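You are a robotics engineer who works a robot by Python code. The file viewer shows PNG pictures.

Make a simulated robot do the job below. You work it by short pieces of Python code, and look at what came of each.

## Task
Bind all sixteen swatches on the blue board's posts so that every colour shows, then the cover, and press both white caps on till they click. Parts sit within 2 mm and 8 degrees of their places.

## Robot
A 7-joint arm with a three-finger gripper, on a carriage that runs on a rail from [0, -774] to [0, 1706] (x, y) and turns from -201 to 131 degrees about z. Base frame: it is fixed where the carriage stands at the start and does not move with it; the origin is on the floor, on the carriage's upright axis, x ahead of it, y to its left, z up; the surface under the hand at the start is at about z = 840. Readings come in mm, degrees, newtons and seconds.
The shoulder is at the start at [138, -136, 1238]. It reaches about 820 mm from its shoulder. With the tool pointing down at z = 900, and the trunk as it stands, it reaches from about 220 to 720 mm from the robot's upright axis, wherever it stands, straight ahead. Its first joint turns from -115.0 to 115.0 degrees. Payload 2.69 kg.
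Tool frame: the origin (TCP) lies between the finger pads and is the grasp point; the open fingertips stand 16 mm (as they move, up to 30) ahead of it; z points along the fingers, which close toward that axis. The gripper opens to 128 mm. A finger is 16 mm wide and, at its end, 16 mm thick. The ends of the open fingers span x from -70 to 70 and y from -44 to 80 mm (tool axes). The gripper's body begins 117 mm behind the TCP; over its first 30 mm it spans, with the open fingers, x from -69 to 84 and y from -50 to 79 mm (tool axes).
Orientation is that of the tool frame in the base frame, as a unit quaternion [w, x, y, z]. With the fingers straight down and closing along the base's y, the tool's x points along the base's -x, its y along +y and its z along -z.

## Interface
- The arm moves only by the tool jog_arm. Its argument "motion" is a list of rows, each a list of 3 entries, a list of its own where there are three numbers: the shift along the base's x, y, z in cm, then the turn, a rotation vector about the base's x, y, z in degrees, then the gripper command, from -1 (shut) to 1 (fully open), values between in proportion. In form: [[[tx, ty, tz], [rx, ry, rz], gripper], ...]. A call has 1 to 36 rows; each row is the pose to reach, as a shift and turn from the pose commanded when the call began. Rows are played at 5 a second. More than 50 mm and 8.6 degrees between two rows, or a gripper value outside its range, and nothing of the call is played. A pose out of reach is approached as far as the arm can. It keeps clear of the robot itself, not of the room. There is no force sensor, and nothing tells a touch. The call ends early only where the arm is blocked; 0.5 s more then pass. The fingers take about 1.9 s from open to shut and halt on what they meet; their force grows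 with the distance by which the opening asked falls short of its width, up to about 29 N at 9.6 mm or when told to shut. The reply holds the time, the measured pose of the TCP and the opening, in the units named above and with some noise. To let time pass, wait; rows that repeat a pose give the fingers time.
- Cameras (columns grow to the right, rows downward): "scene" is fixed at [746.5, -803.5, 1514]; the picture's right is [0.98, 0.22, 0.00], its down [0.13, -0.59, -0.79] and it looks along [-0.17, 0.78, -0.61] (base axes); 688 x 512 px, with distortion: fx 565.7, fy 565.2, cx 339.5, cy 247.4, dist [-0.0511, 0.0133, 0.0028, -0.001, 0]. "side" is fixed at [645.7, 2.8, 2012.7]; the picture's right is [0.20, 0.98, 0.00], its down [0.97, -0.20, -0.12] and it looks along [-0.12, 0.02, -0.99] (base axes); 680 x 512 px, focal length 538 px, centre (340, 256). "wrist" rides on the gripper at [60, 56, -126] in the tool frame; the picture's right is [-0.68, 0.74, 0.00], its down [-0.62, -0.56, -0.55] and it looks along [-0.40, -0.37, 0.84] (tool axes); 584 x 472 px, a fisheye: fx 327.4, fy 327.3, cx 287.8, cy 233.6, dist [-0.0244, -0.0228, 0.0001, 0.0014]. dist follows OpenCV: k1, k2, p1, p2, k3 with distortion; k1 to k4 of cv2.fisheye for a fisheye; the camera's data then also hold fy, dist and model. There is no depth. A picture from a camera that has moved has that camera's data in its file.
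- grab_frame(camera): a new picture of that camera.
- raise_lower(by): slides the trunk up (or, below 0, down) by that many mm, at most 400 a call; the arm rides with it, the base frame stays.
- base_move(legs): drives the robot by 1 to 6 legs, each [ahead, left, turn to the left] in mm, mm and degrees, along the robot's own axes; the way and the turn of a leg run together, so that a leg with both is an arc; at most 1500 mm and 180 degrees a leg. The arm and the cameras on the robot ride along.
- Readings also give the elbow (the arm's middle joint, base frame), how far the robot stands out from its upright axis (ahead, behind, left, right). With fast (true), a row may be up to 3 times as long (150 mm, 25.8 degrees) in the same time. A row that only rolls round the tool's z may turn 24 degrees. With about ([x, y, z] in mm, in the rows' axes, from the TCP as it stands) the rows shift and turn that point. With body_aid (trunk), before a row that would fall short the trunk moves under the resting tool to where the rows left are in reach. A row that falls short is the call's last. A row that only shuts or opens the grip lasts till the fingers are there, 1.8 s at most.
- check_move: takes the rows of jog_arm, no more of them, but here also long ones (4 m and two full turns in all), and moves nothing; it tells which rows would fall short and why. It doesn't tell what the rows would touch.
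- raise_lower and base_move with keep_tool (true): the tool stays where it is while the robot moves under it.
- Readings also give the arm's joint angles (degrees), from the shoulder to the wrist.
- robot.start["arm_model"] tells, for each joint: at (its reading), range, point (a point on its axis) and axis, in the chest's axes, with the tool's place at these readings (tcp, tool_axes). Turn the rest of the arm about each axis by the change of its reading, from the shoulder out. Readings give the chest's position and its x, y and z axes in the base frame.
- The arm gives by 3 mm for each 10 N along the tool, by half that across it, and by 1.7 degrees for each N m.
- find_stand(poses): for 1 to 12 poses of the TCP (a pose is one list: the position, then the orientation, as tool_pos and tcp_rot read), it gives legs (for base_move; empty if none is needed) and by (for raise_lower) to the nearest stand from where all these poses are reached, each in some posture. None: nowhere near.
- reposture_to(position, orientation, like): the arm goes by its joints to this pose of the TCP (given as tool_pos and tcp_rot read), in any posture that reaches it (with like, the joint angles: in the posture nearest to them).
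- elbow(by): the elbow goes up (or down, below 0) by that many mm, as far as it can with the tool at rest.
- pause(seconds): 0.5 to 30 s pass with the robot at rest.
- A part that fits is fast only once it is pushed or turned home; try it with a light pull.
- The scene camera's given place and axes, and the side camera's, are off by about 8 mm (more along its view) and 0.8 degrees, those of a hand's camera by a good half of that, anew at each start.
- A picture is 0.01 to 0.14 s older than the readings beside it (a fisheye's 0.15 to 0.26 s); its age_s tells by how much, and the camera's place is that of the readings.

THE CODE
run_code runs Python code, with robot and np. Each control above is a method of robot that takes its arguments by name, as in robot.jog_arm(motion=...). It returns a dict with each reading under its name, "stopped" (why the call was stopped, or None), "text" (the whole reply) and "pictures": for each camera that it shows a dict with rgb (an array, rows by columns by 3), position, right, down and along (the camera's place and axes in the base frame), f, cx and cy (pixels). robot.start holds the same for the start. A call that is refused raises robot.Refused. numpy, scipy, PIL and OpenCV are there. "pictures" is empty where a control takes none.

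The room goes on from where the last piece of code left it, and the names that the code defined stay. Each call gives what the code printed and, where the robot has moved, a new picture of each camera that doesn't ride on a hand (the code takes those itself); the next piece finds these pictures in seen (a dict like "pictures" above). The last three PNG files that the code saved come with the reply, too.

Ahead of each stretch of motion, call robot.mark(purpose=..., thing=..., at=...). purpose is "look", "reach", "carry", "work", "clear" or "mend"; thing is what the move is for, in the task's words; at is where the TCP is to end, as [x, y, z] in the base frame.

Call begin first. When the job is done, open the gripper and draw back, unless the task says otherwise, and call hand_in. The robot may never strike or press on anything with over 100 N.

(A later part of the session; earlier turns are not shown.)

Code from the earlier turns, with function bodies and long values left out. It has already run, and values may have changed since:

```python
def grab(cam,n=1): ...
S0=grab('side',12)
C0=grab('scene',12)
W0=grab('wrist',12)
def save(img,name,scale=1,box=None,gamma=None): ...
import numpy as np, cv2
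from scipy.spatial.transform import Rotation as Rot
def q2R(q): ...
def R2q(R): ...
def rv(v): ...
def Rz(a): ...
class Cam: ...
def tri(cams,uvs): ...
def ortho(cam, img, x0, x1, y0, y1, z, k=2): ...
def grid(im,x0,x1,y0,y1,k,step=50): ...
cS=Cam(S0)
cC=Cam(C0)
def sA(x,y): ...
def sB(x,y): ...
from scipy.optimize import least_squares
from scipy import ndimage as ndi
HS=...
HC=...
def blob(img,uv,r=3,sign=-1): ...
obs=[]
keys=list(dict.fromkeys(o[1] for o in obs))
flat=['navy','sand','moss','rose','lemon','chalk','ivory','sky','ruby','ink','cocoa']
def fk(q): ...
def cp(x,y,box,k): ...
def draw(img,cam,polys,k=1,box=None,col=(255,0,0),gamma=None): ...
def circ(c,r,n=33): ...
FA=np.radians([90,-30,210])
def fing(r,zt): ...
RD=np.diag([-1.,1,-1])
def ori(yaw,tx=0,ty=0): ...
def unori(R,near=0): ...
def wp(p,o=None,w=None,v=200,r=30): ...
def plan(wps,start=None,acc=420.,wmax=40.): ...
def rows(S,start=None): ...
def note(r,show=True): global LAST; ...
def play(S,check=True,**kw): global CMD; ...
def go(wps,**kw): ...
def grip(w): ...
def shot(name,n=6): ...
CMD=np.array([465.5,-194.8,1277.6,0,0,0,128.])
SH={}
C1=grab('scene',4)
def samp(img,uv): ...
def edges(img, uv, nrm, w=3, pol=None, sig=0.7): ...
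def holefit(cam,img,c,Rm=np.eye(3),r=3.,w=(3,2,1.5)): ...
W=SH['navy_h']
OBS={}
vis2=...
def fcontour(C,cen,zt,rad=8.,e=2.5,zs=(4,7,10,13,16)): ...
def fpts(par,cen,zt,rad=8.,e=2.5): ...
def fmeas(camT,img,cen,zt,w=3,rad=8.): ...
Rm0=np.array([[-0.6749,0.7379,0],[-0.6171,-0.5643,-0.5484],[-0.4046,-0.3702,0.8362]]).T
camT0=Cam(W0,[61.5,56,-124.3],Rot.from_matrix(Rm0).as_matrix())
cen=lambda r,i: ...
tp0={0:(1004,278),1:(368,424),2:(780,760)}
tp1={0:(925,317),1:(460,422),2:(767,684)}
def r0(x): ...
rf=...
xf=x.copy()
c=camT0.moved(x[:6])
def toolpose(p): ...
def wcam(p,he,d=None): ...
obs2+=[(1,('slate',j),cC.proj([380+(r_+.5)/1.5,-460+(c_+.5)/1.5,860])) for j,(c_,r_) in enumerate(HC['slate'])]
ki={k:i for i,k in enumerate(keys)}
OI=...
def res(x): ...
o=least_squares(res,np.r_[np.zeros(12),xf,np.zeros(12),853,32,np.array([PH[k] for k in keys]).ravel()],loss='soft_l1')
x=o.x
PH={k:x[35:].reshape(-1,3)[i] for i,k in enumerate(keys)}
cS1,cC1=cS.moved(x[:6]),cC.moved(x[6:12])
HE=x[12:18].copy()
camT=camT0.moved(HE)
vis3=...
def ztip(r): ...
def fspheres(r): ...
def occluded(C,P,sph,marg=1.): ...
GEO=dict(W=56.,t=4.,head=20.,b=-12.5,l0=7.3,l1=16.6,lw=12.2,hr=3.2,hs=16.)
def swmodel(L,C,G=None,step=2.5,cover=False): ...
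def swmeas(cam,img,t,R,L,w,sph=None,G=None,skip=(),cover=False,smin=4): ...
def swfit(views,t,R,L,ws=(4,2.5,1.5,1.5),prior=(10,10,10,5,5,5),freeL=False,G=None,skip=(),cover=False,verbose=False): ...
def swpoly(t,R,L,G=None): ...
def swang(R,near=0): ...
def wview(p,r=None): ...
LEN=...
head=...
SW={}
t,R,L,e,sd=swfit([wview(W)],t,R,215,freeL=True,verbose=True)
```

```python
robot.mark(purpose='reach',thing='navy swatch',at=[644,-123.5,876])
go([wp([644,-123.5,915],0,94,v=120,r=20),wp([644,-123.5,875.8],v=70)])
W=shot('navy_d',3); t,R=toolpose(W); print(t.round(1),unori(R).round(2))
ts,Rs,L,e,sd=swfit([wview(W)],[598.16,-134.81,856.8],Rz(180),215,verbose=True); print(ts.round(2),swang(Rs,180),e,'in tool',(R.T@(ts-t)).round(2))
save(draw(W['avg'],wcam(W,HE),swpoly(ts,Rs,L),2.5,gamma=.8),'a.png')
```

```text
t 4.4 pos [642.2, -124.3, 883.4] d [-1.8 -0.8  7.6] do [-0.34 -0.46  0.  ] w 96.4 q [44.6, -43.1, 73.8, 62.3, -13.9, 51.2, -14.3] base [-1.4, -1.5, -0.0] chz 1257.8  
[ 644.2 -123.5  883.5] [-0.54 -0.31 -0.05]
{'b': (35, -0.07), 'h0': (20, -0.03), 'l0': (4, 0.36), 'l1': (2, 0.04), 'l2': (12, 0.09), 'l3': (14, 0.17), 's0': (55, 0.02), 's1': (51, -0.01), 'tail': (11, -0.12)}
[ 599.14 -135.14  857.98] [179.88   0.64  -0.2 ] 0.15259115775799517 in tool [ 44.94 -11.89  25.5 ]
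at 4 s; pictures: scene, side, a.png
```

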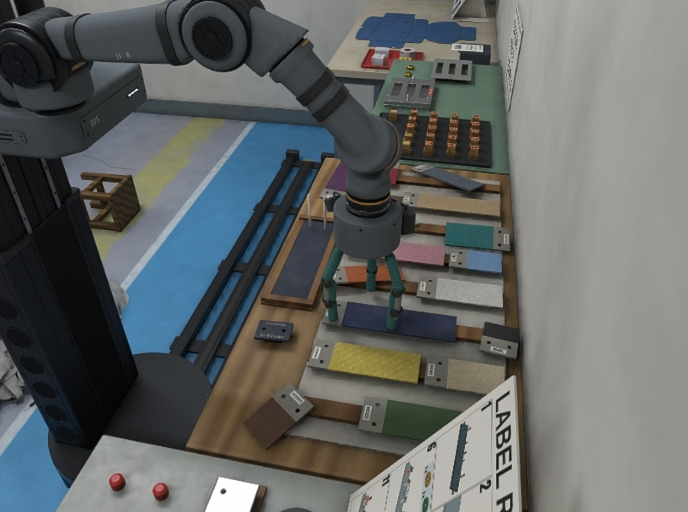

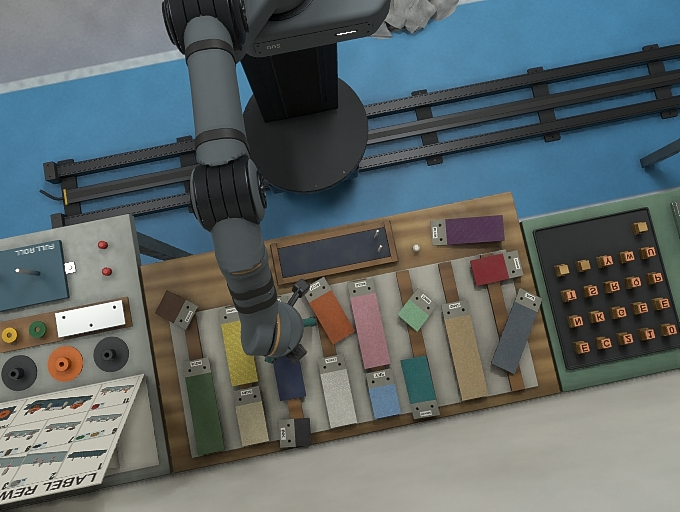

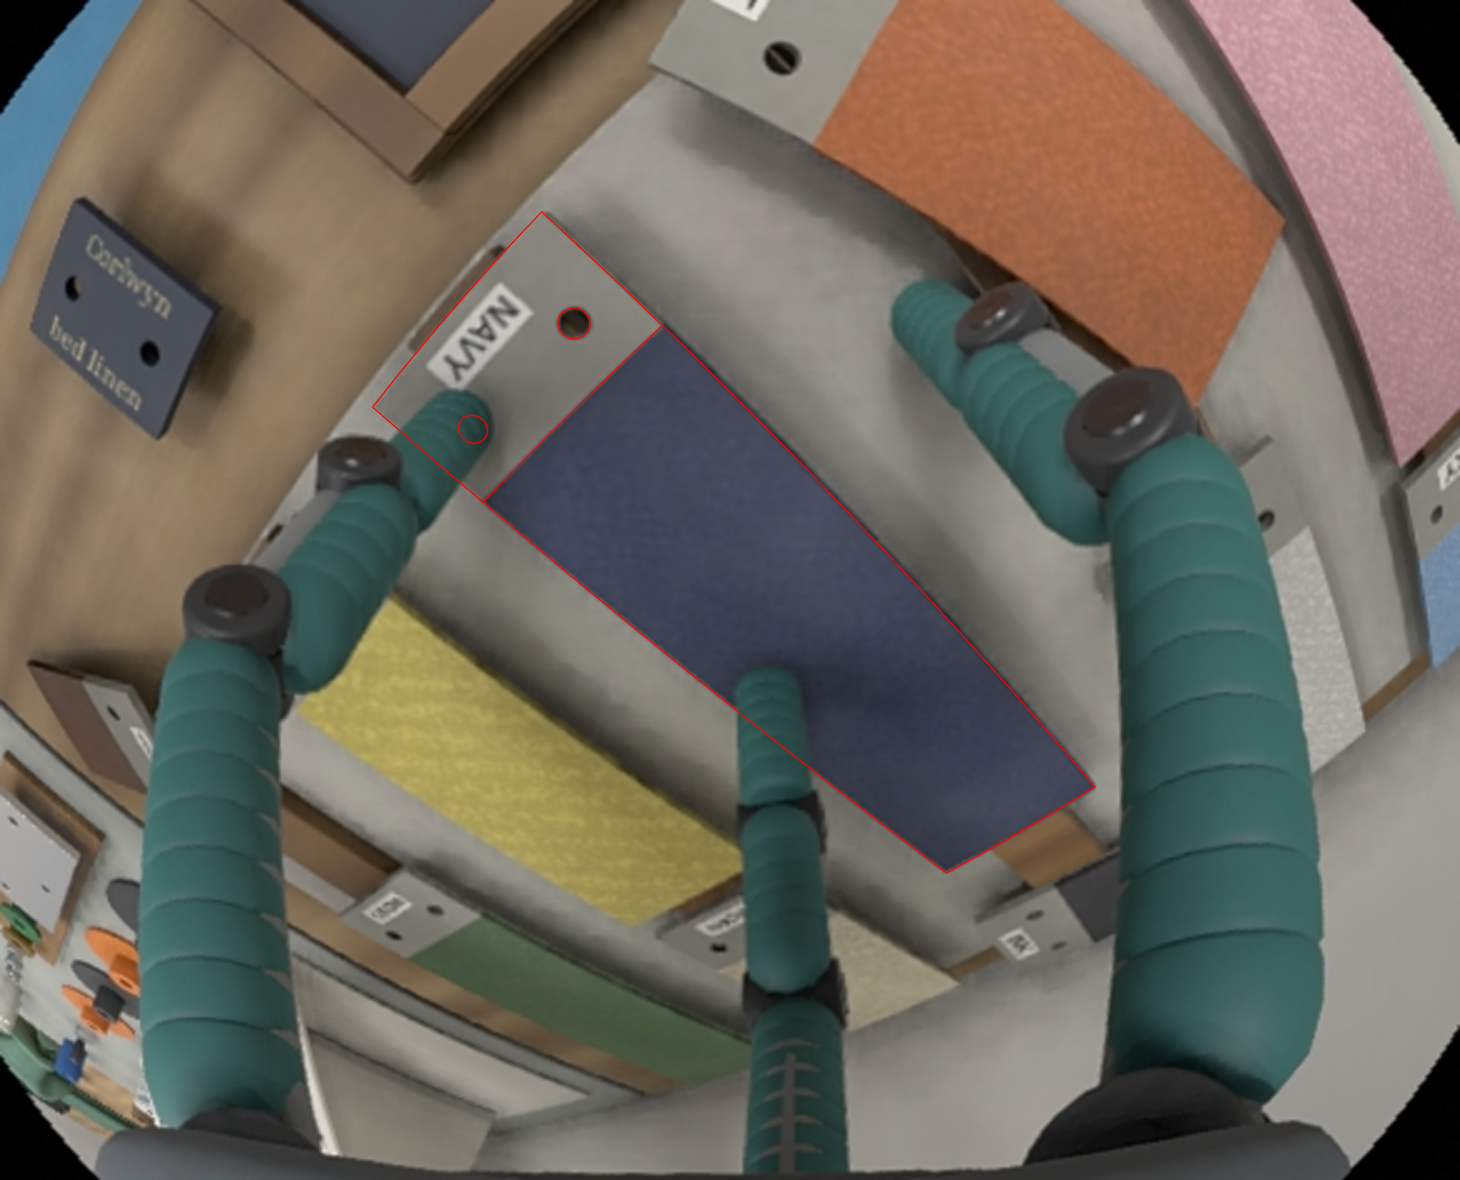

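```python
robot.mark(purpose='mend',thing='navy swatch',at=[644,-147,877])
go([wp([644,-123.5,897],0,94,v=80,r=8),wp([644,-147.3,897],v=80,r=8),wp([644,-147.3,877],v=60)])
W=shot('navy_d2',3); t,R=toolpose(W); print(t.round(1),unori(R).round(2))
ts,Rs,L,e,sd=swfit([wview(W)],[598.5,-134.81,857.5],Rz(180),215,verbose=True); print(ts.round(2),swang(Rs,180),e,'in tool',(R.T@(ts-t)).round(2))
save(draw(W['avg'],wcam(W,HE),swpoly(ts,Rs,L),2.5,gamma=.8),'a.png')
```

```text
t 6.0 pos [645.2, -147.8, 875.2] d [ 1.2 -0.5 -1.8] do [-0.23 -0.   -0.11] w 95.0 q [45.5, -41.1, 74.6, 60.8, -13.5, 51.8, -17.9] base [-1.4, -1.5, -0.0] chz 1254.7  
[ 644.7 -149.   875.1] [-0.35  0.14 -0.18]
{'b': (35, -0.16), 'h0': (20, -0.13), 'h1': (20, -0.05), 'l0': (4, 0.44), 'l1': (4, 0.17), 'l2': (14, -0.03), 'l3': (14, 0.42), 's0': (38, -0.2), 's1': (71, -0.03), 'tail': (1, 1.25)}
[ 598.53 -136.2   856.95] [179.97  -0.21  -0.43] 0.19672292301153696 in tool [46.34 12.43 18.09]
at 6 s; pictures: scene, side, a.png
```

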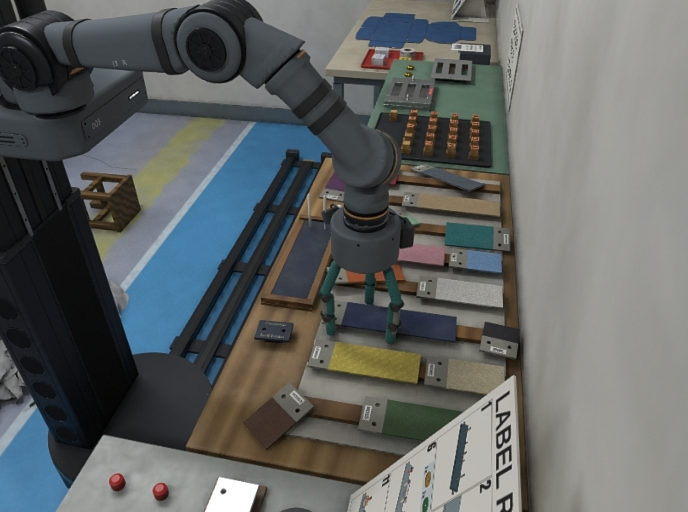

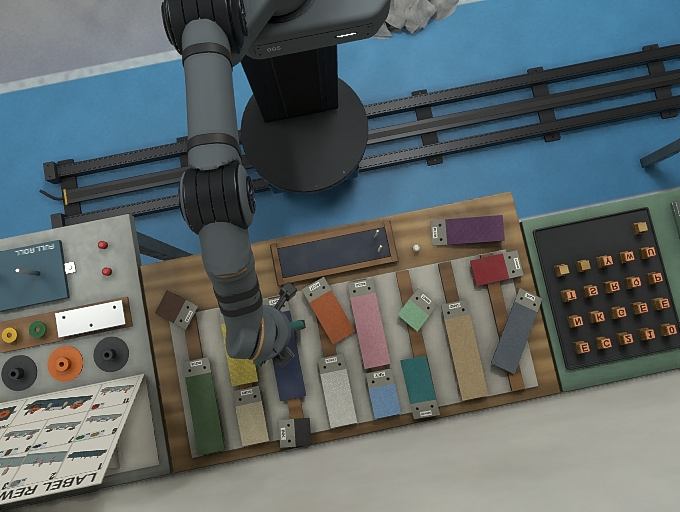

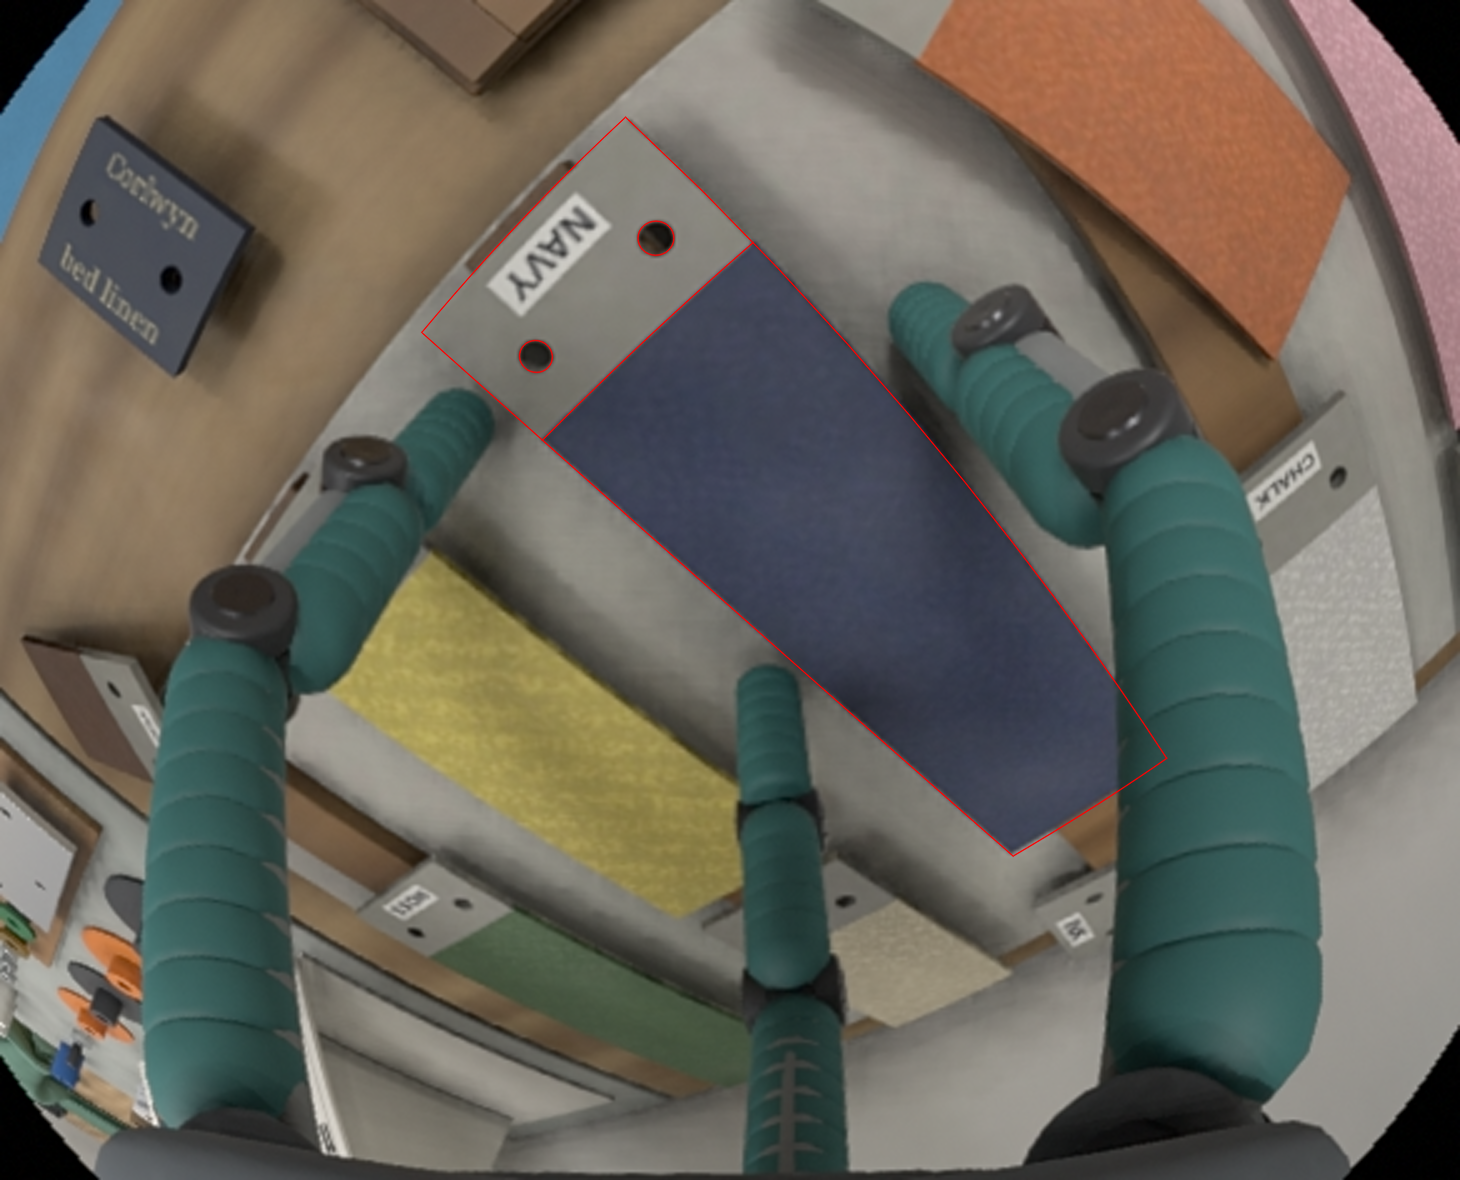

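```python
def holes_in(p,ks):
    c=wcam(p,HE); out={}
    for k in ks:
        u=c.proj(PH[k])
        if not(10<u[0]<574 and 10<u[1]<462): continue
        cc,r,e=holefit(c,p['avg'],PH[k],w=(4,2.5,1.5)); out[k]=((cc-PH[k])[:2].round(2),round(r,1),round(e,2))
    return out
for n in ['navy_h','navy_d','navy_d2']:
    print(n,holes_in(SH[n],[('cover',1),('moss',0),('moss',1),('ink',0),('navy',1),('rust',0)]))
robot.mark(purpose='reach',thing='navy swatch',at=[644,-147,877])
grip(66)
W=shot('navy_g',4); t,R=toolpose(W); print(t.round(1),unori(R).round(2))
ts,Rs,L,e,sd=swfit([wview(W)],[598.5,-136,857.5],Rz(180),215,verbose=True); print(ts.round(2),swang(Rs,180),e,'in tool',(R.T@(ts-t)).round(2))
print(holes_in(W,[('cover',1),('moss',0),('moss',1),('ink',0),('navy',1),('rust',0)]))
def fingfit(p,r0=None):
    r0=p['read']['grip_width']/2+8 if r0 is None else r0; out=[]
    for i in range(3):
        x=np.r_[cen(r0,i),ztip(r0)]
        for w in (4,2,2):
            par,q,m=fmeas(camT,p['avg'],x[:2],x[2],w,7.84)
            x=least_squares(lambda x:np.r_[((camT.proj(fpts(par,x[:2],x[2],7.84)[0])-q)*m).sum(1)/.3,(x[2]-ztip(np.hypot(x[0],x[1])))/.2],x,loss='cauchy').x
        out.append(np.r_[x,np.hypot(*x[:2])])
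    return np.array(out)
print(fingfit(W,48).round(2))
save(draw(W['avg'],camT,fing(48,ztip(48)),4,(100,70,460,380),gamma=.8),'a.png')
```

```text
navy_h {('cover', 1): (array([0.35, 0.34]), np.float64(3.2), np.float64(0.07)), ('moss', 0): (array([-0.05,  0.11]), np.float64(2.8), np.float64(0.08)), ('moss', 1): (array([0.09, 0.15]), np.float64(3.0), np.float64(0.11)), ('ink', 0): (array([ 0.43, -0.  ]), np.float64(3.0), np.float64(0.13)), ('navy', 1): (array([0.25, 0.12]), np.float64(3.1), np.float64(0.1)), ('rust', 0): (array([0.26, 0.24]), np.float64(3.1), np.float64(0.1))}
navy_d {('cover', 1): (array([ 0.07, -1.05]), np.float64(3.3), np.float64(0.06)), ('moss', 0): (array([ 1.57, -3.38]), np.float64(3.1), np.float64(0.08)), ('moss', 1): (array([ 1.66, -2.86]), np.float64(3.1), np.float64(0.11)), ('ink', 0): (array([ 3.73, -1.39]), np.float64(3.3), np.float64(0.1)), ('navy', 1): (array([ 1.41, -0.5 ]), np.float64(3.2), np.float64(0.13)), ('rust', 0): (array([1.42, 0.75]), np.float64(3.2), np.float64(0.26))}
navy_d2 {('cover', 1): (array([ 0.42, -1.05]), np.float64(3.3), np.float64(0.05)), ('moss', 0): (array([ 0.11, -1.2 ]), np.float64(3.0), np.float64(0.12)), ('moss', 1): (array([ 0.09, -1.22]), np.float64(3.0), np.float64(0.09)), ('ink', 0): (array([ 1.62, -1.62]), np.float64(3.1), np.float64(0.11)), ('navy', 1): (array([ 0.71, -1.29]), np.float64(3.3), np.float64(0.14))}
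t 7.0 pos [645.0, -147.5, 875.0] d [ 1.  -0.2 -2. ] do [-0.23 -0.   -0.11] w 79.1 q [45.5, -41.2, 74.6, 60.9, -13.5, 51.7, -17.9] base [-1.4, -1.5, -0.0] chz 1254.7  
[ 644.6 -148.7  875. ] [-0.35  0.17 -0.22]
{'b': (35, -0.07), 'h0': (20, -0.0), 'h1': (20, -0.04), 'l0': (4, 0.39), 'l1': (4, 0.1), 'l2': (14, 0.04), 'l3': (14, 0.33), 's0': (11, -0.47), 's1': (60, -0.03)}
[ 598.45 -136.56  856.75] [179.62  -0.74  -0.14] 0.13911061248504286 in tool [46.32 11.82 18.08]
{('cover', 1): (array([ 0.13, -1.17]), np.float64(3.3), np.float64(0.05)), ('moss', 0): (array([ 0.01, -0.9 ]), np.float64(3.0), np.float64(0.09)), ('moss', 1): (array([-0.04, -1.16]), np.float64(3.0), np.float64(0.13)), ('ink', 0): (array([-6.53,  2.06]), np.float64(5.8), np.float64(0.67)), ('navy', 1): (array([ 0.65, -1.54]), np.float64(3.2), np.float64(0.19))}
[[ -0.05  47.21  27.84  47.21]
 [ 40.92 -24.    27.77  47.44]
 [-40.8  -23.52  27.88  47.09]]
at 7 s; pictures: scene, side, a.png
```

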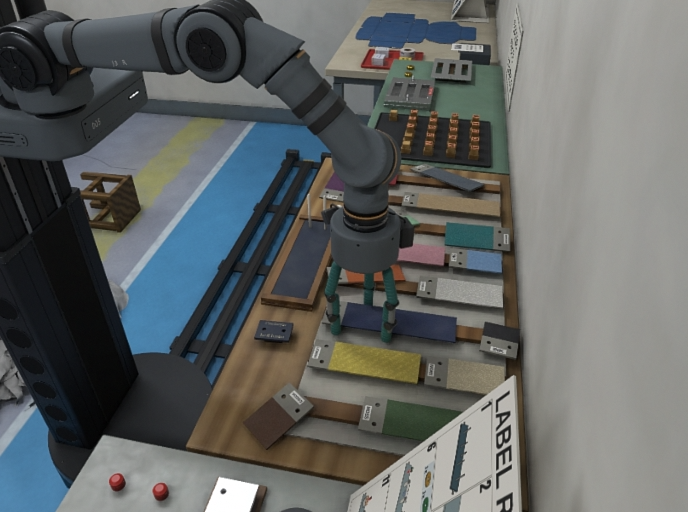

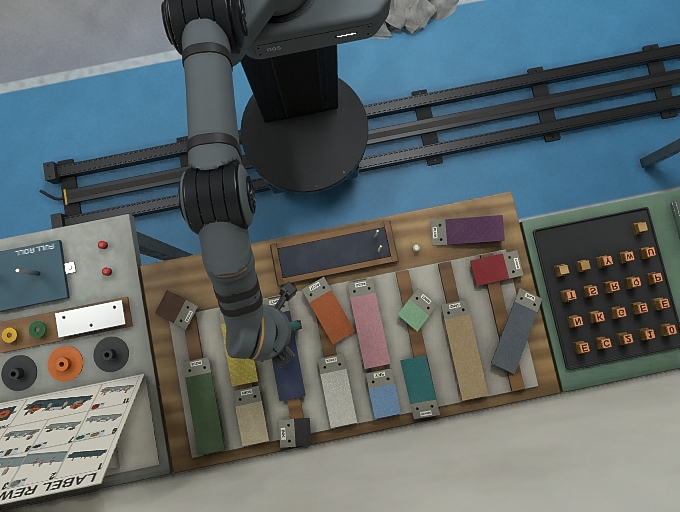

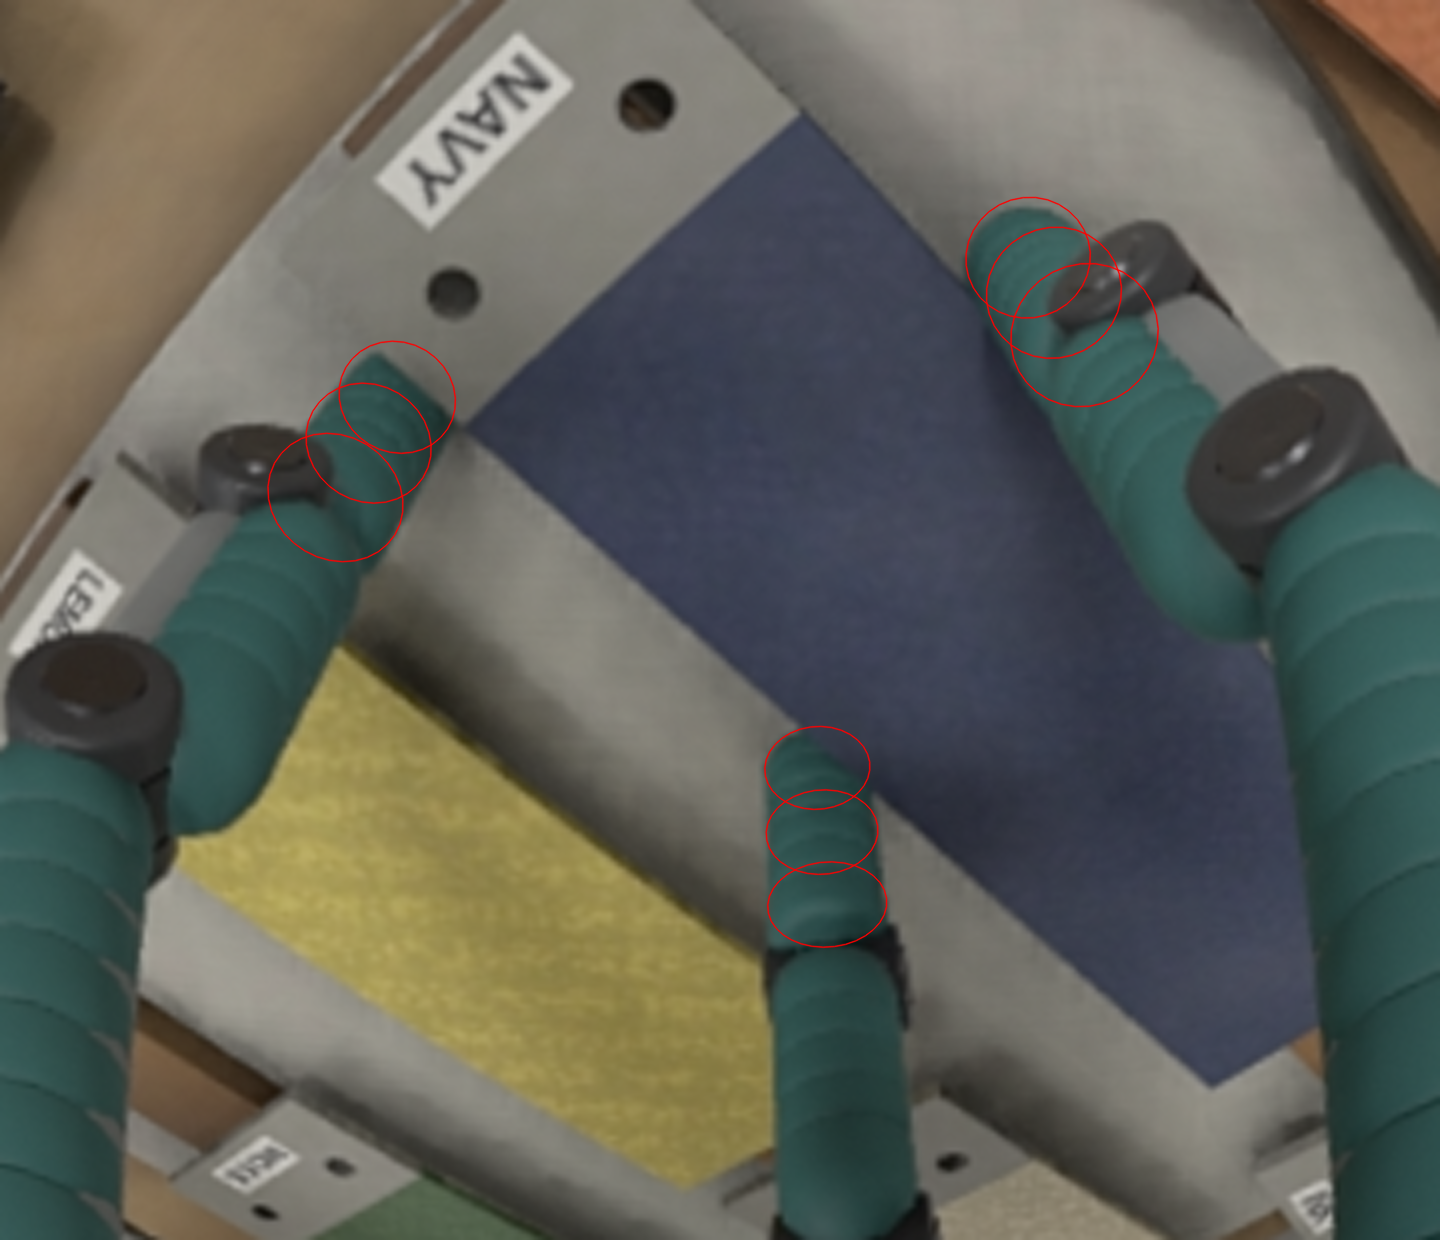

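```python
robot.mark(purpose='carry',thing='navy swatch',at=[494,60,880])
S=plan([wp([644,-147.3,925],0,v=130,r=30),wp([500,-10,959],-88,v=220,r=40),wp([494.2,33,959],-90,v=150)])
print(len(S)); play(S)
W=shot('navy_p',8); t,R=toolpose(W); print(t.round(1),unori(R).round(2))
vT=lambda p:(camT,p['avg'],fspheres(p['read']['grip_width']/2+8))
ts,Rs,L,e,sd=swfit([vT(W)],[46.3,11.8,18.1],np.diag([1.,-1,-1]),215,verbose=True); print('in tool',ts.round(2),np.degrees(Rot.from_matrix(Rs@np.diag([1.,-1,-1])).as_rotvec()).round(2),e,sd.round(2))
c=wcam(W,HE)
pol=[t+P@R.T for P in swpoly(ts,Rs,L)]+[circ(PH[(k,0)],2.5) for k in('postA_top','postB_top')]
save(draw(W['avg'],c,pol,2.5,gamma=.8),'a.png')
save(W['avg'],'b.png',10,(130,20,280,160),gamma=.8)
```

```text
15
t 10.7 pos [494.6, 32.8, 959.4] d [ 0.4 -0.2  0.4] do [-0.16  0.16 -0.16] w 79.1 q [60.3, -85.5, 49.1, 98.9, -9.2, 37.0, 105.5] base [-1.4, -1.5, -0.0] chz 1256.6  
[493.3  32.1 959.8] [-90.24   0.24   0.  ]
{'b': (35, 0.03), 'h0': (20, -0.29), 'h1': (16, -0.31), 'l0': (4, 0.03), 'l1': (4, 0.28), 'l2': (14, 0.23), 'l3': (14, 0.06), 's0': (11, 0.13), 's1': (54, 0.0)}
in tool [46.24 11.31 19.12] [1.82 1.05 0.4 ] 0.2048712706910728 [0.02 0.04 0.15 0.31 0.19 0.07 0.  ]
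at 11 s; pictures: scene, side, a.png, b.png
```

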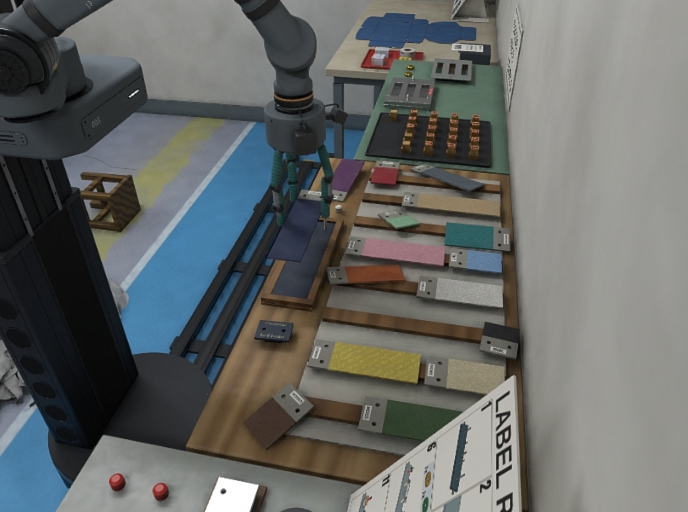

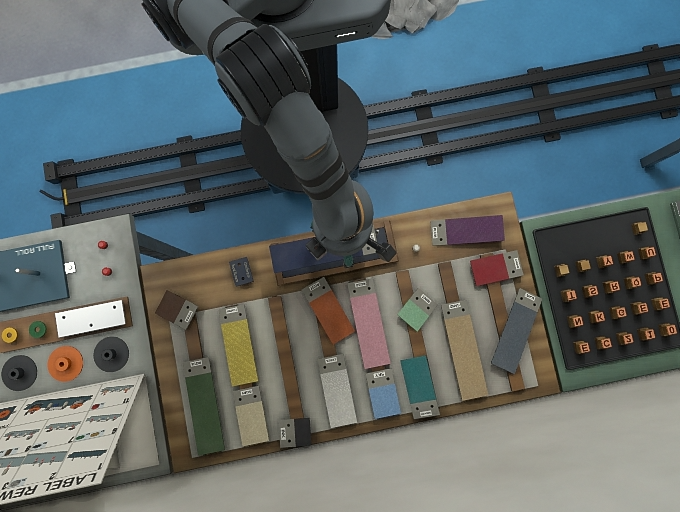

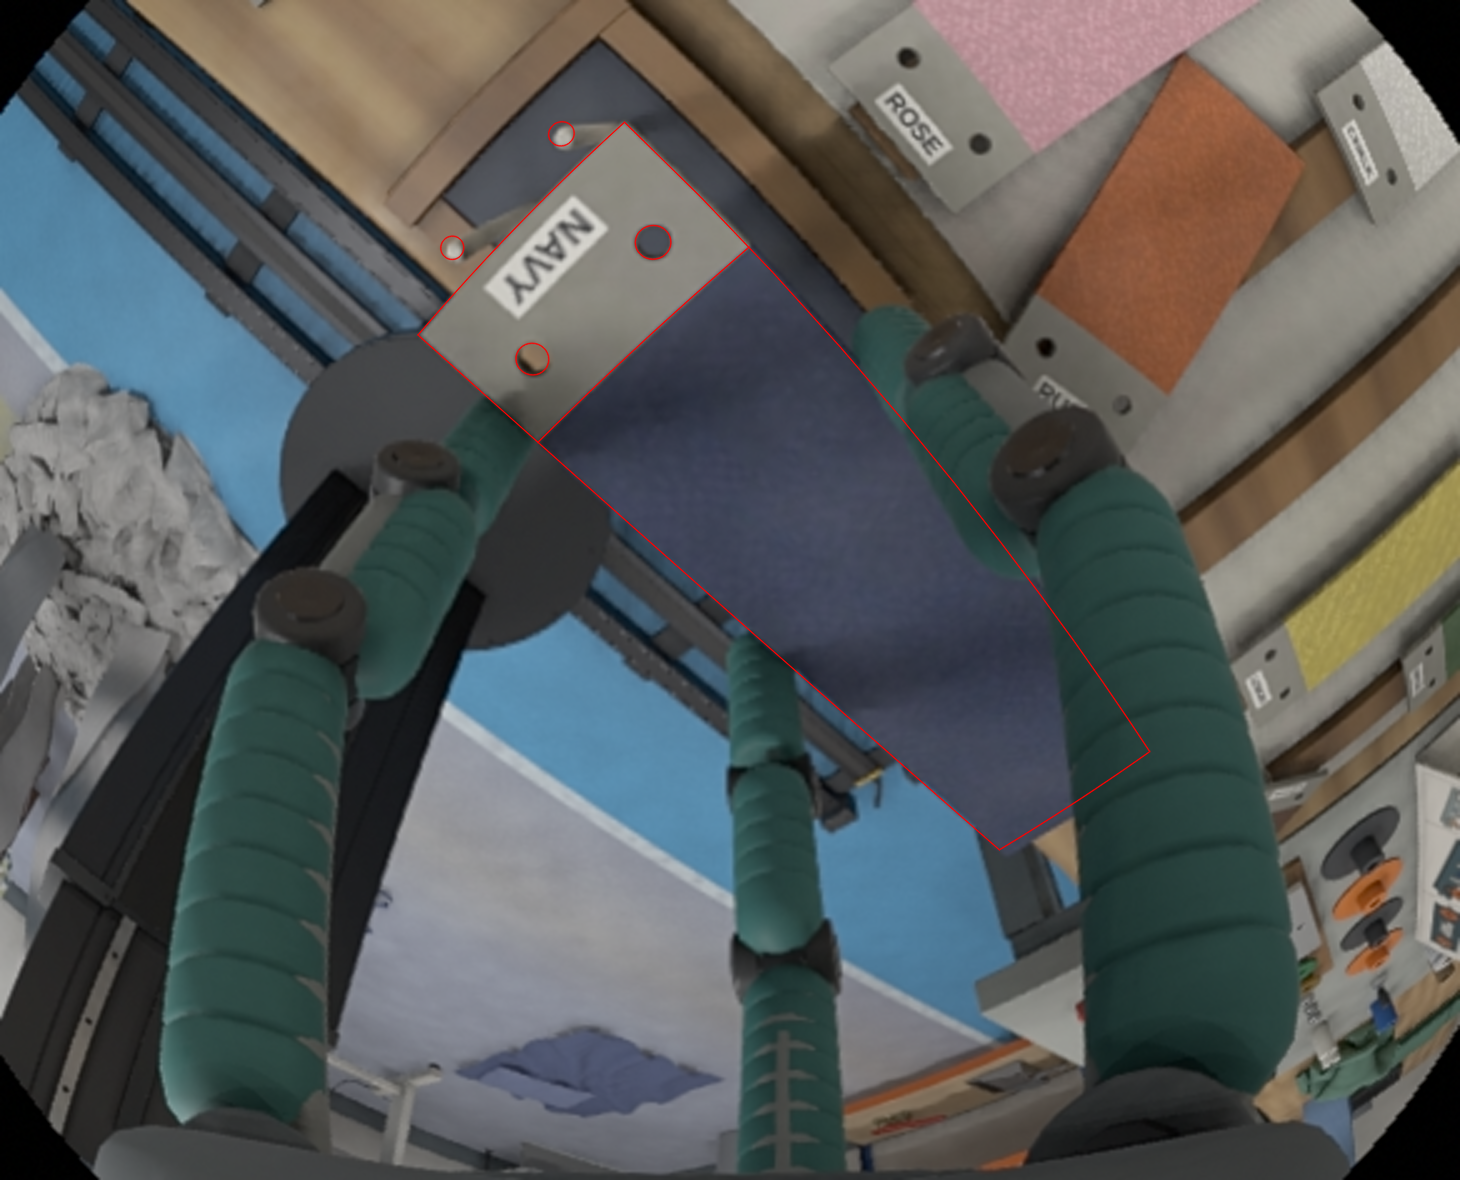

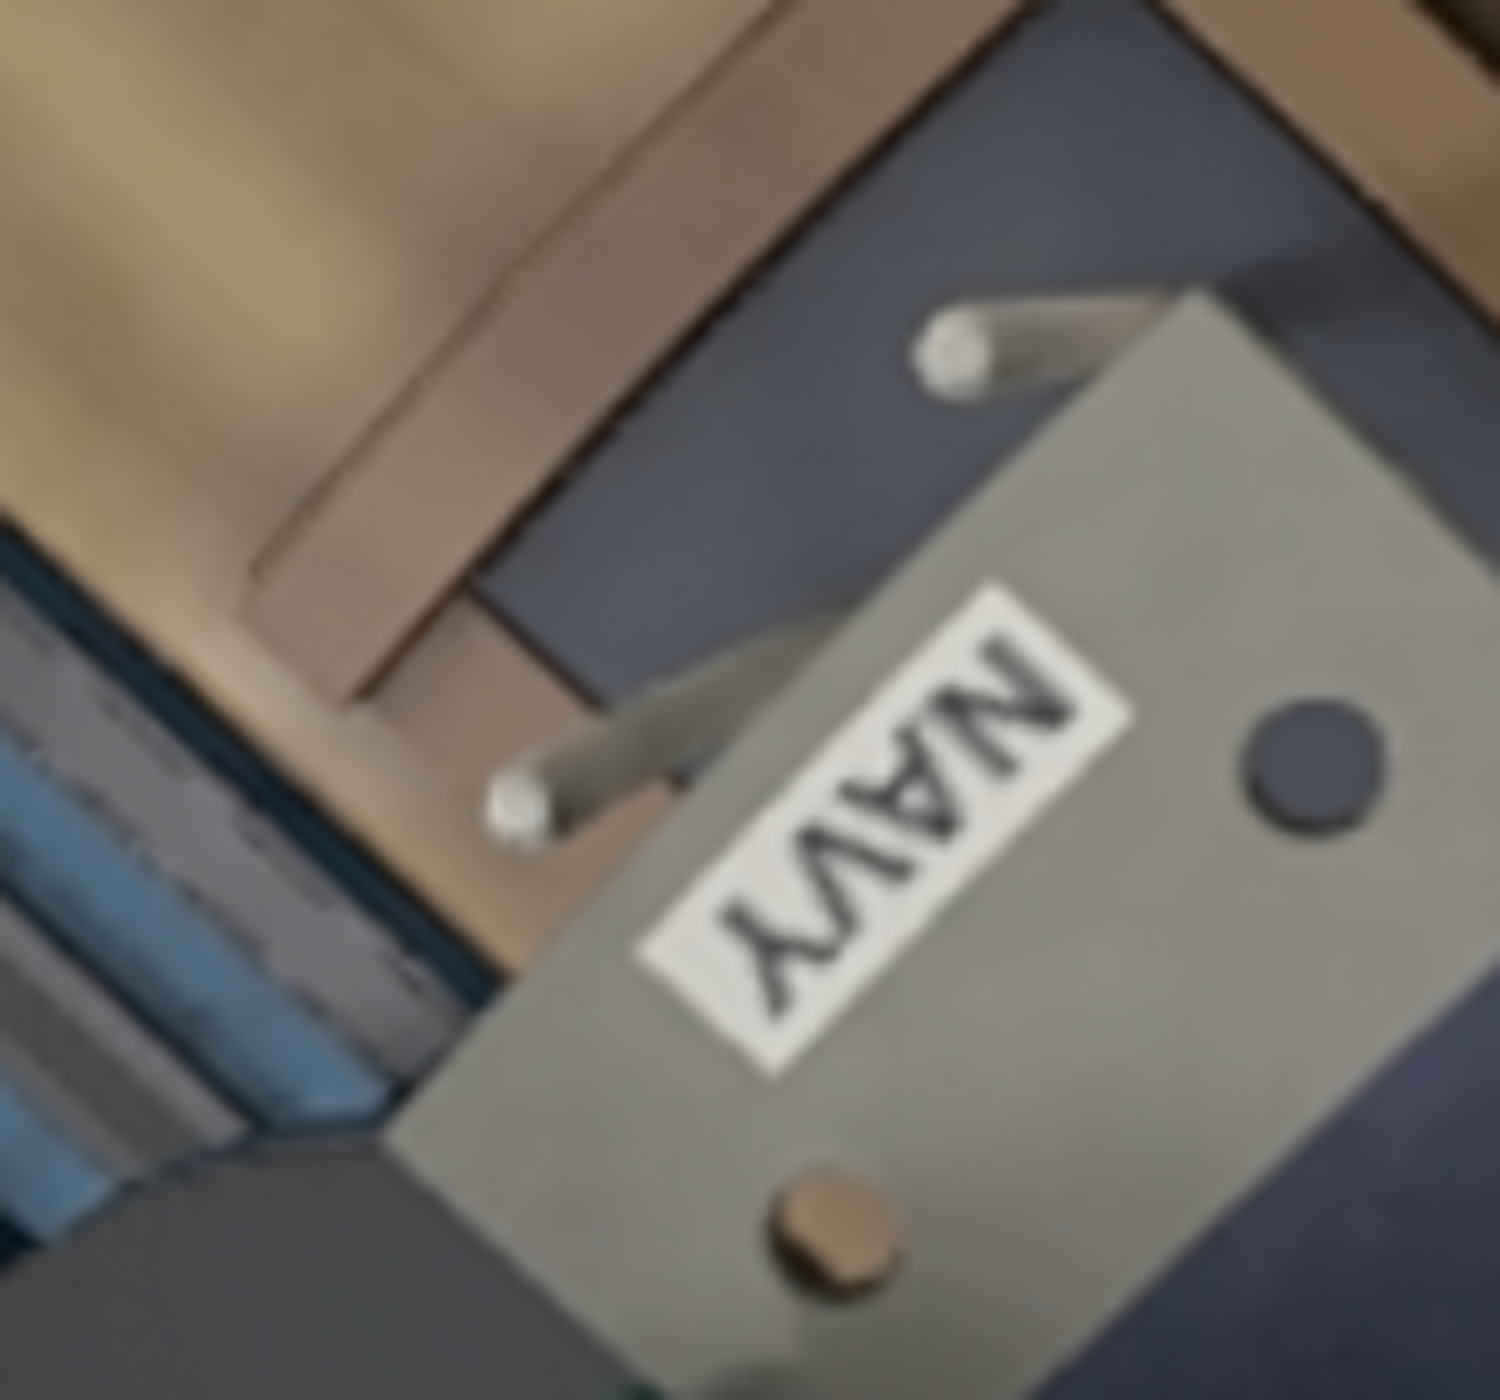

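```python
src=open('vis3.py').read()
src=src.replace("pol.append(1);kind.append('h%d'%j)","pol.append(0);kind.append('h%d'%j)")
src=src.replace("line([x0,s*h,z],[G['b'],s*h,z],[0,s,0],0,'s%d'%j)","line([x0,s*h,z],[G['b'],s*h,z],[0,s,0],0,'s%d'%j); line([G['b'],s*h,0],[x1,s*h,0],[0,s,0],0,'g%d'%j,2)")
src=src.replace("line([G['b'],-h,0],[G['b'],h,0],[1,0,0],0,'b',1.5)","line([G['b'],-h,0],[G['b'],h,0],[1,0,0],0,'b',1.5); line([x1,-h,0],[x1,h,0],[1,0,0],0,'head',2)")
src=src.replace("def occluded(C,P,sph,marg=1.)","def occluded(C,P,sph,marg=.5)").replace("(t<L[:,None]+4)","(t<L[:,None]-2)")
open('vis3.py','w').write(src); exec(src)
FL=np.diag([1.,-1,-1])
def rvec(R): return np.degrees(Rot.from_matrix(R).as_rotvec())
for n in ['navy_d2','navy_g','navy_p']:
    ts,Rs,L,e,sd=swfit([vT(SH[n])],[46.3,11.8,18.3],FL,215,verbose=True,ws=(3,2,1.2,1.2)); print(n,ts.round(2),rvec(Rs@FL).round(2),round(e,2))
# rectified head, in the swatch's own frame
def rect(cam,img,t,R,x0,x1,y0,y1,k):
    xs=x1-(np.arange(int((x1-x0)*k))+.5)/k; ys=y1-(np.arange(int((y1-y0)*k))+.5)/k
    X,Y=np.meshgrid(xs,ys,indexing='ij'); uv=cam.proj(t+np.stack([X,Y,0*X],-1)@R.T).astype(np.float32)
    return cv2.remap(img.astype(np.float32),uv[...,0],uv[...,1],cv2.INTER_CUBIC)
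im=rect(camT,SH['navy_p']['avg'],ts,Rs,-25,35,-35,35,20); im=np.ascontiguousarray(np.clip(im*1.3,0,255).astype(np.uint8))
for x_ in range(-25,36,5):
    for y_ in range(-35,36,5): cv2.drawMarker(im,(int((35-y_)*20),int((35-x_)*20)),(255,255,0),0,5,1)
save(im,'a.png')
C2=grab('scene',6)
save(C2['avg'],'b.png',10,(255,165,365,275),.8)
```

```text
{'b': (35, -0.15), 'g0': (13, 0.16), 'g1': (11, 0.25), 'h0': (20, -0.1), 'h1': (20, -0.04), 'head': (20, 0.06), 'l0': (4, 0.22), 'l1': (4, 0.15), 'l2': (14, 0.06), 'l3': (14, 0.23), 's0': (38, -0.32), 's1': (71, -0.05)}
navy_d2 [46.28 12.26 18.59] [ 0.33 -0.5  -0.41] 0.24
{'b': (35, -0.02), 'g0': (13, 0.14), 'g1': (10, 0.21), 'h0': (20, -0.03), 'h1': (20, -0.06), 'head': (19, 0.0), 'l0': (4, 0.16), 'l1': (4, 0.12), 'l2': (14, 0.09), 'l3': (14, 0.21), 's0': (12, -0.76), 's1': (68, -0.04)}
navy_g [46.28 11.64 18.5 ] [0.75 0.04 0.03] 0.15
{'b': (35, 0.03), 'g0': (14, -0.2), 'g1': (14, 0.15), 'h0': (20, -0.33), 'h1': (19, -0.24), 'head': (26, 0.1), 'l0': (4, 0.15), 'l1': (4, 0.07), 'l2': (14, 0.23), 'l3': (14, 0.02), 's0': (12, 0.28), 's1': (60, 0.0)}
navy_p [46.24 11.37 19.18] [1.56 0.8  0.36] 0.24
at 11 s; pictures: a.png, b.png
```

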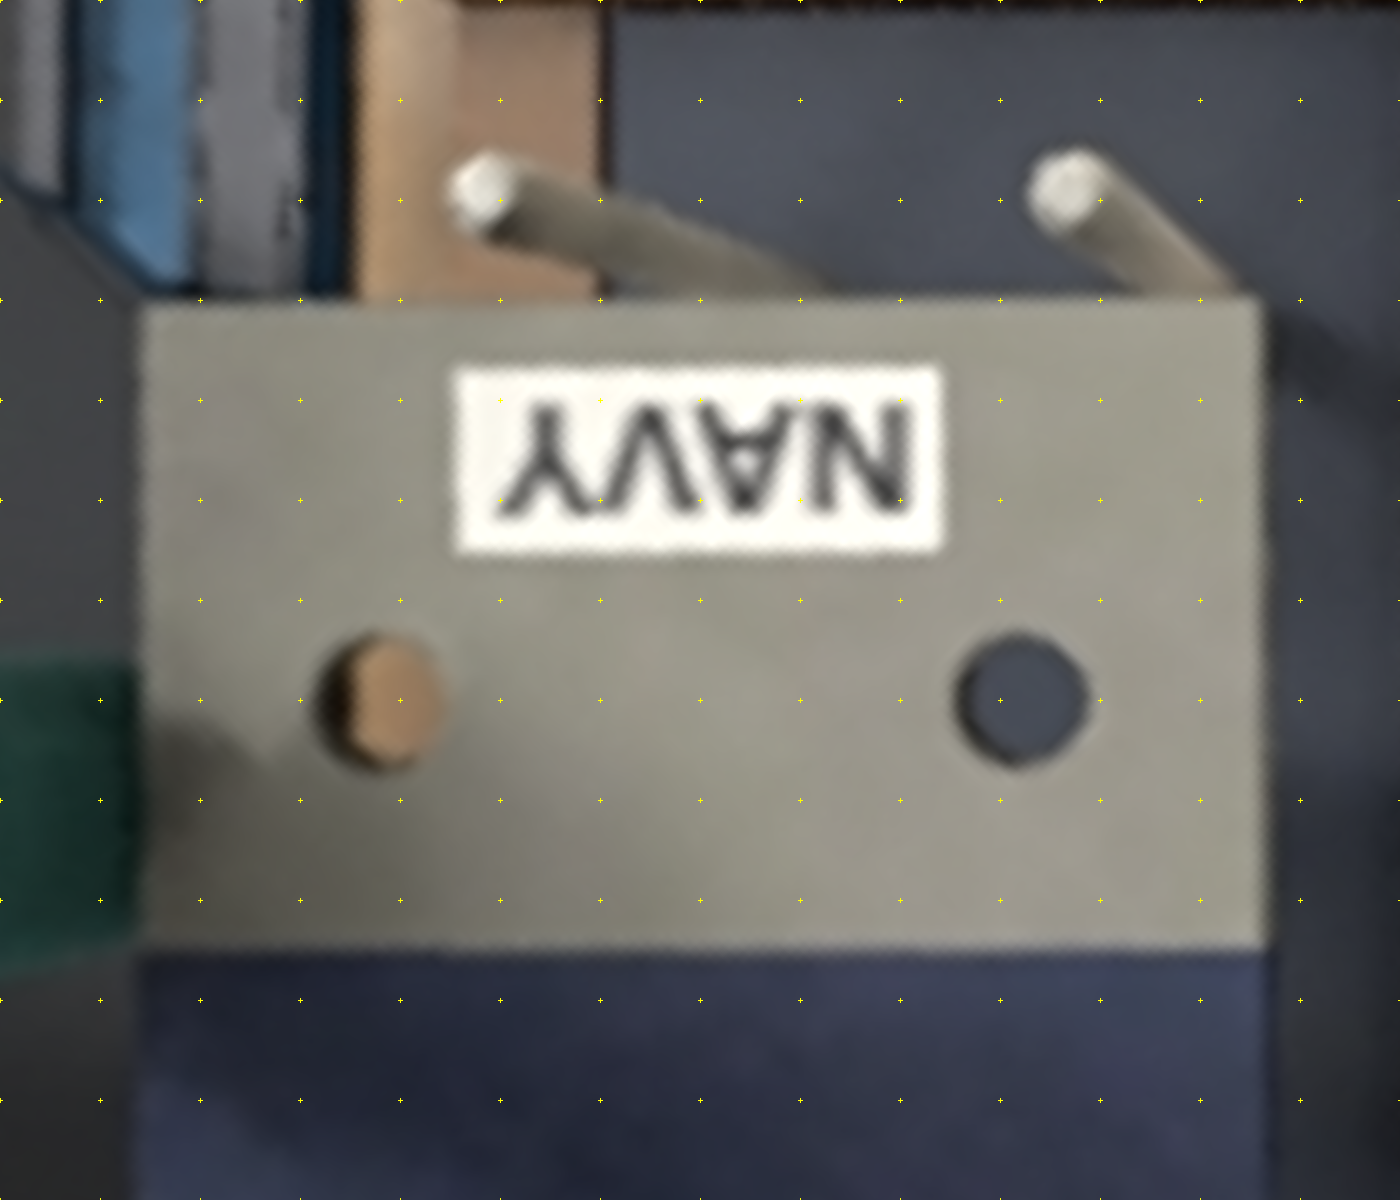

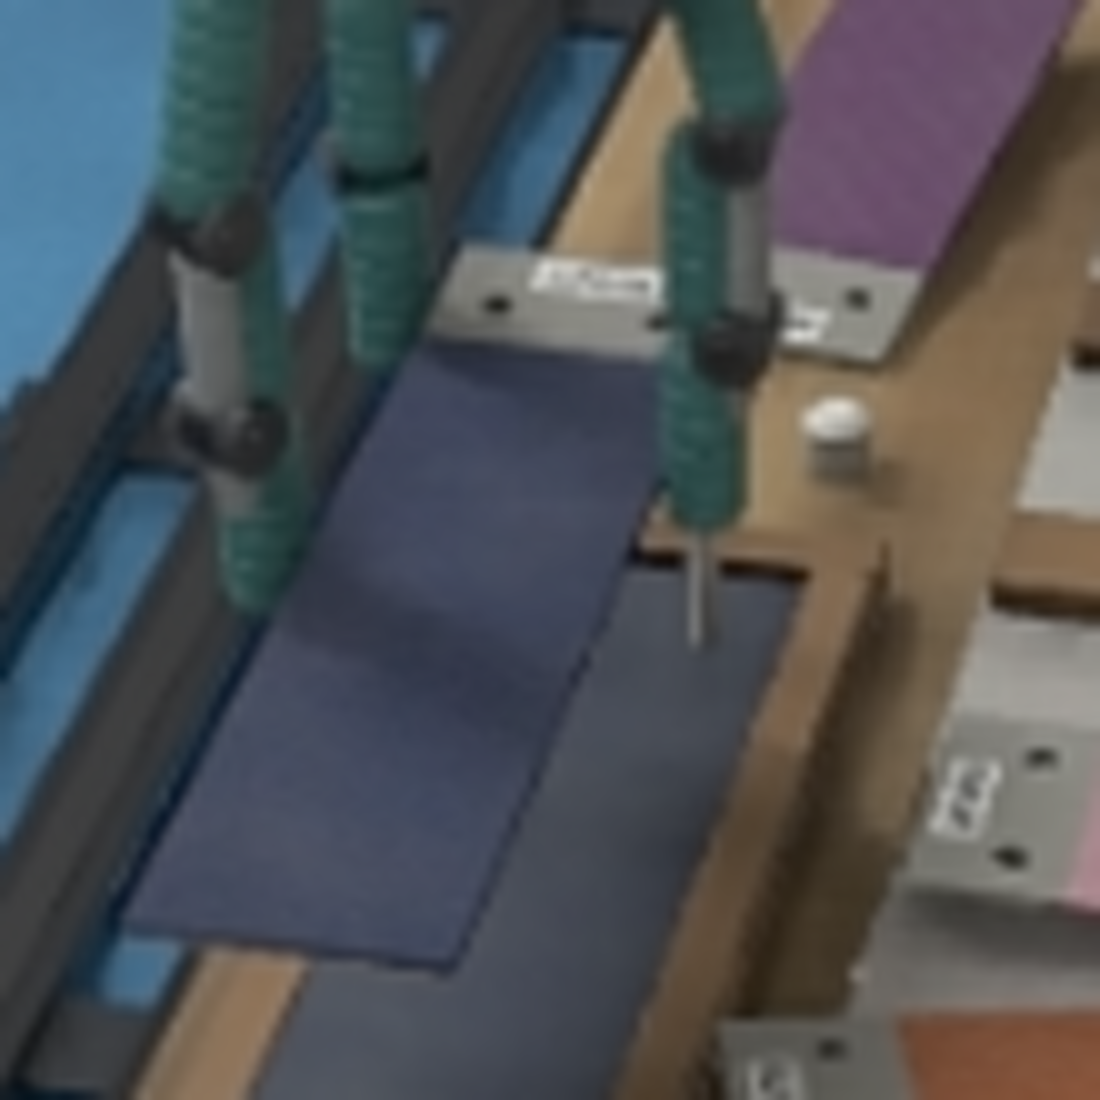

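```python
GEO.update(hr=3.3,l0=7.35,l1=16.65,lw=12.2)
ZP=927.3
PA=np.array([489.8,106.6,ZP]);PB=np.array([521.8,106.3,ZP])
def tipfind(cam,img,P,rad=3.5):
    c=np.array(P,float); g=img.min(2,keepdims=True)
    for it,rr in enumerate((rad+2,rad,3.,3.)):
        a=np.arange(-rr,rr+.01,.1); X,Y=np.meshgrid(a,a,indexing='ij'); Q=c+np.stack([X,Y,0*X],-1); v=samp(g,cam.proj(Q))[...,0]; m=np.hypot(X,Y)<=rr
        if it==0:
            vs=ndi.gaussian_filter(v,10)*m; i=np.unravel_index(vs.argmax(),vs.shape); c=Q[i]; continue
        top=np.percentile(v[m],97); w=np.clip((v-top*.72)/(top*.13),0,1)*m; c=(Q*w[...,None]).sum((0,1))/w.sum()
    return c,np.sqrt(w.sum()*.01/np.pi)
def posts(p,guess=None):
    c=wcam(p,HE); g=guess or (PA,PB); o=[tipfind(c,p['avg'],P) for P in g]
    return o[0][0],o[1][0],(round(o[0][1],2),round(o[1][1],2))
W=SH['navy_p']; a,b,rr=posts(W); print(a.round(2),b.round(2),np.linalg.norm(a-b),rr)
ts,Rs,L,e,sd=swfit([vT(W)],[46.3,11.6,18.6],FL,215,prior=(2,1,.5,.7,.7,1),ws=(2,1.2,1.2)); print(ts.round(2),rvec(Rs@FL).round(2))
t,R=toolpose(W); hw=t+R@ts; print('holes',hw.round(2),swang(R@Rs,90),'post yaw',np.degrees(np.arctan2(*(b-a)[[1,0]])))
d=(a+b)/2-hw; print(d)
tgt=CMD[:3]+[d[0],d[1],d[2]+4+3]
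robot.mark(purpose='carry',thing='navy swatch',at=[tgt[0],tgt[1],882])
go([wp([tgt[0],tgt[1]-3,CMD[2]-2],v=60,r=6),wp(tgt,v=30)])
W=shot('navy_v',8); t,R=toolpose(W); print(t.round(1),unori(R).round(2))
def gridim(im,x0,x1,y0,y1,k,g=1.3):
    im=np.ascontiguousarray(np.clip(im*g,0,255).astype(np.uint8))
    for x_ in range(x0,x1+1,5):
        for y_ in range(y0,y1+1,5): cv2.drawMarker(im,(int((y1-y_)*k),int((x1-x_)*k)),(255,255,0),0,5,1)
    return im
save(draw(W['avg'],wcam(W,HE),[circ(a,1.75),circ(b,1.75)],12,(165,50,305,180),gamma=.8),'a.png')
print(holes_in(SH['navy_p'],[('rose',0),('rose',1),('rust',1)]));print(holes_in(W,[('rose',0),('rose',1),('rust',1)]))
```

```text
[489.27 105.75 927.3 ] [521.61 105.4  927.3 ] 32.33829787943903 (np.float32(1.51), np.float32(1.72))
[46.21 11.35 19.24] [1.57 0.75 0.34]
holes [504.88  78.32 940.8 ] [89.42  1.01  1.57] post yaw -0.6120637504544533
[  0.55635957  27.25890778 -13.49699434]
t 11.8 pos [495.1, 58.5, 952.3] d [ 0.3 -1.8 -0.2] do [-0.16  0.16 -0.16] w 79.1 q [57.2, -85.8, 50.8, 97.0, -9.3, 37.2, 109.0] base [-1.4, -1.5, -0.0] chz 1256.6  
[493.4  60.4 951.5] [-90.29   0.17  -0.12]
{('rose', 0): (array([-0.67, -2.23]), np.float64(3.2), np.float64(0.13)), ('rose', 1): (array([-0.29, -2.23]), np.float64(3.1), np.float64(0.13)), ('rust', 1): (array([-1.06, -2.31]), np.float64(3.1), np.float64(0.24))}
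{('rose', 0): (array([-2.26,  1.22]), np.float64(3.3), np.float64(0.08)), ('rose', 1): (array([-2.31,  0.95]), np.float64(3.1), np.float64(0.12)), ('rust', 1): (array([-2.61,  1.53]), np.float64(3.9), np.float64(0.31))}
at 12 s; pictures: scene, side, a.png
```

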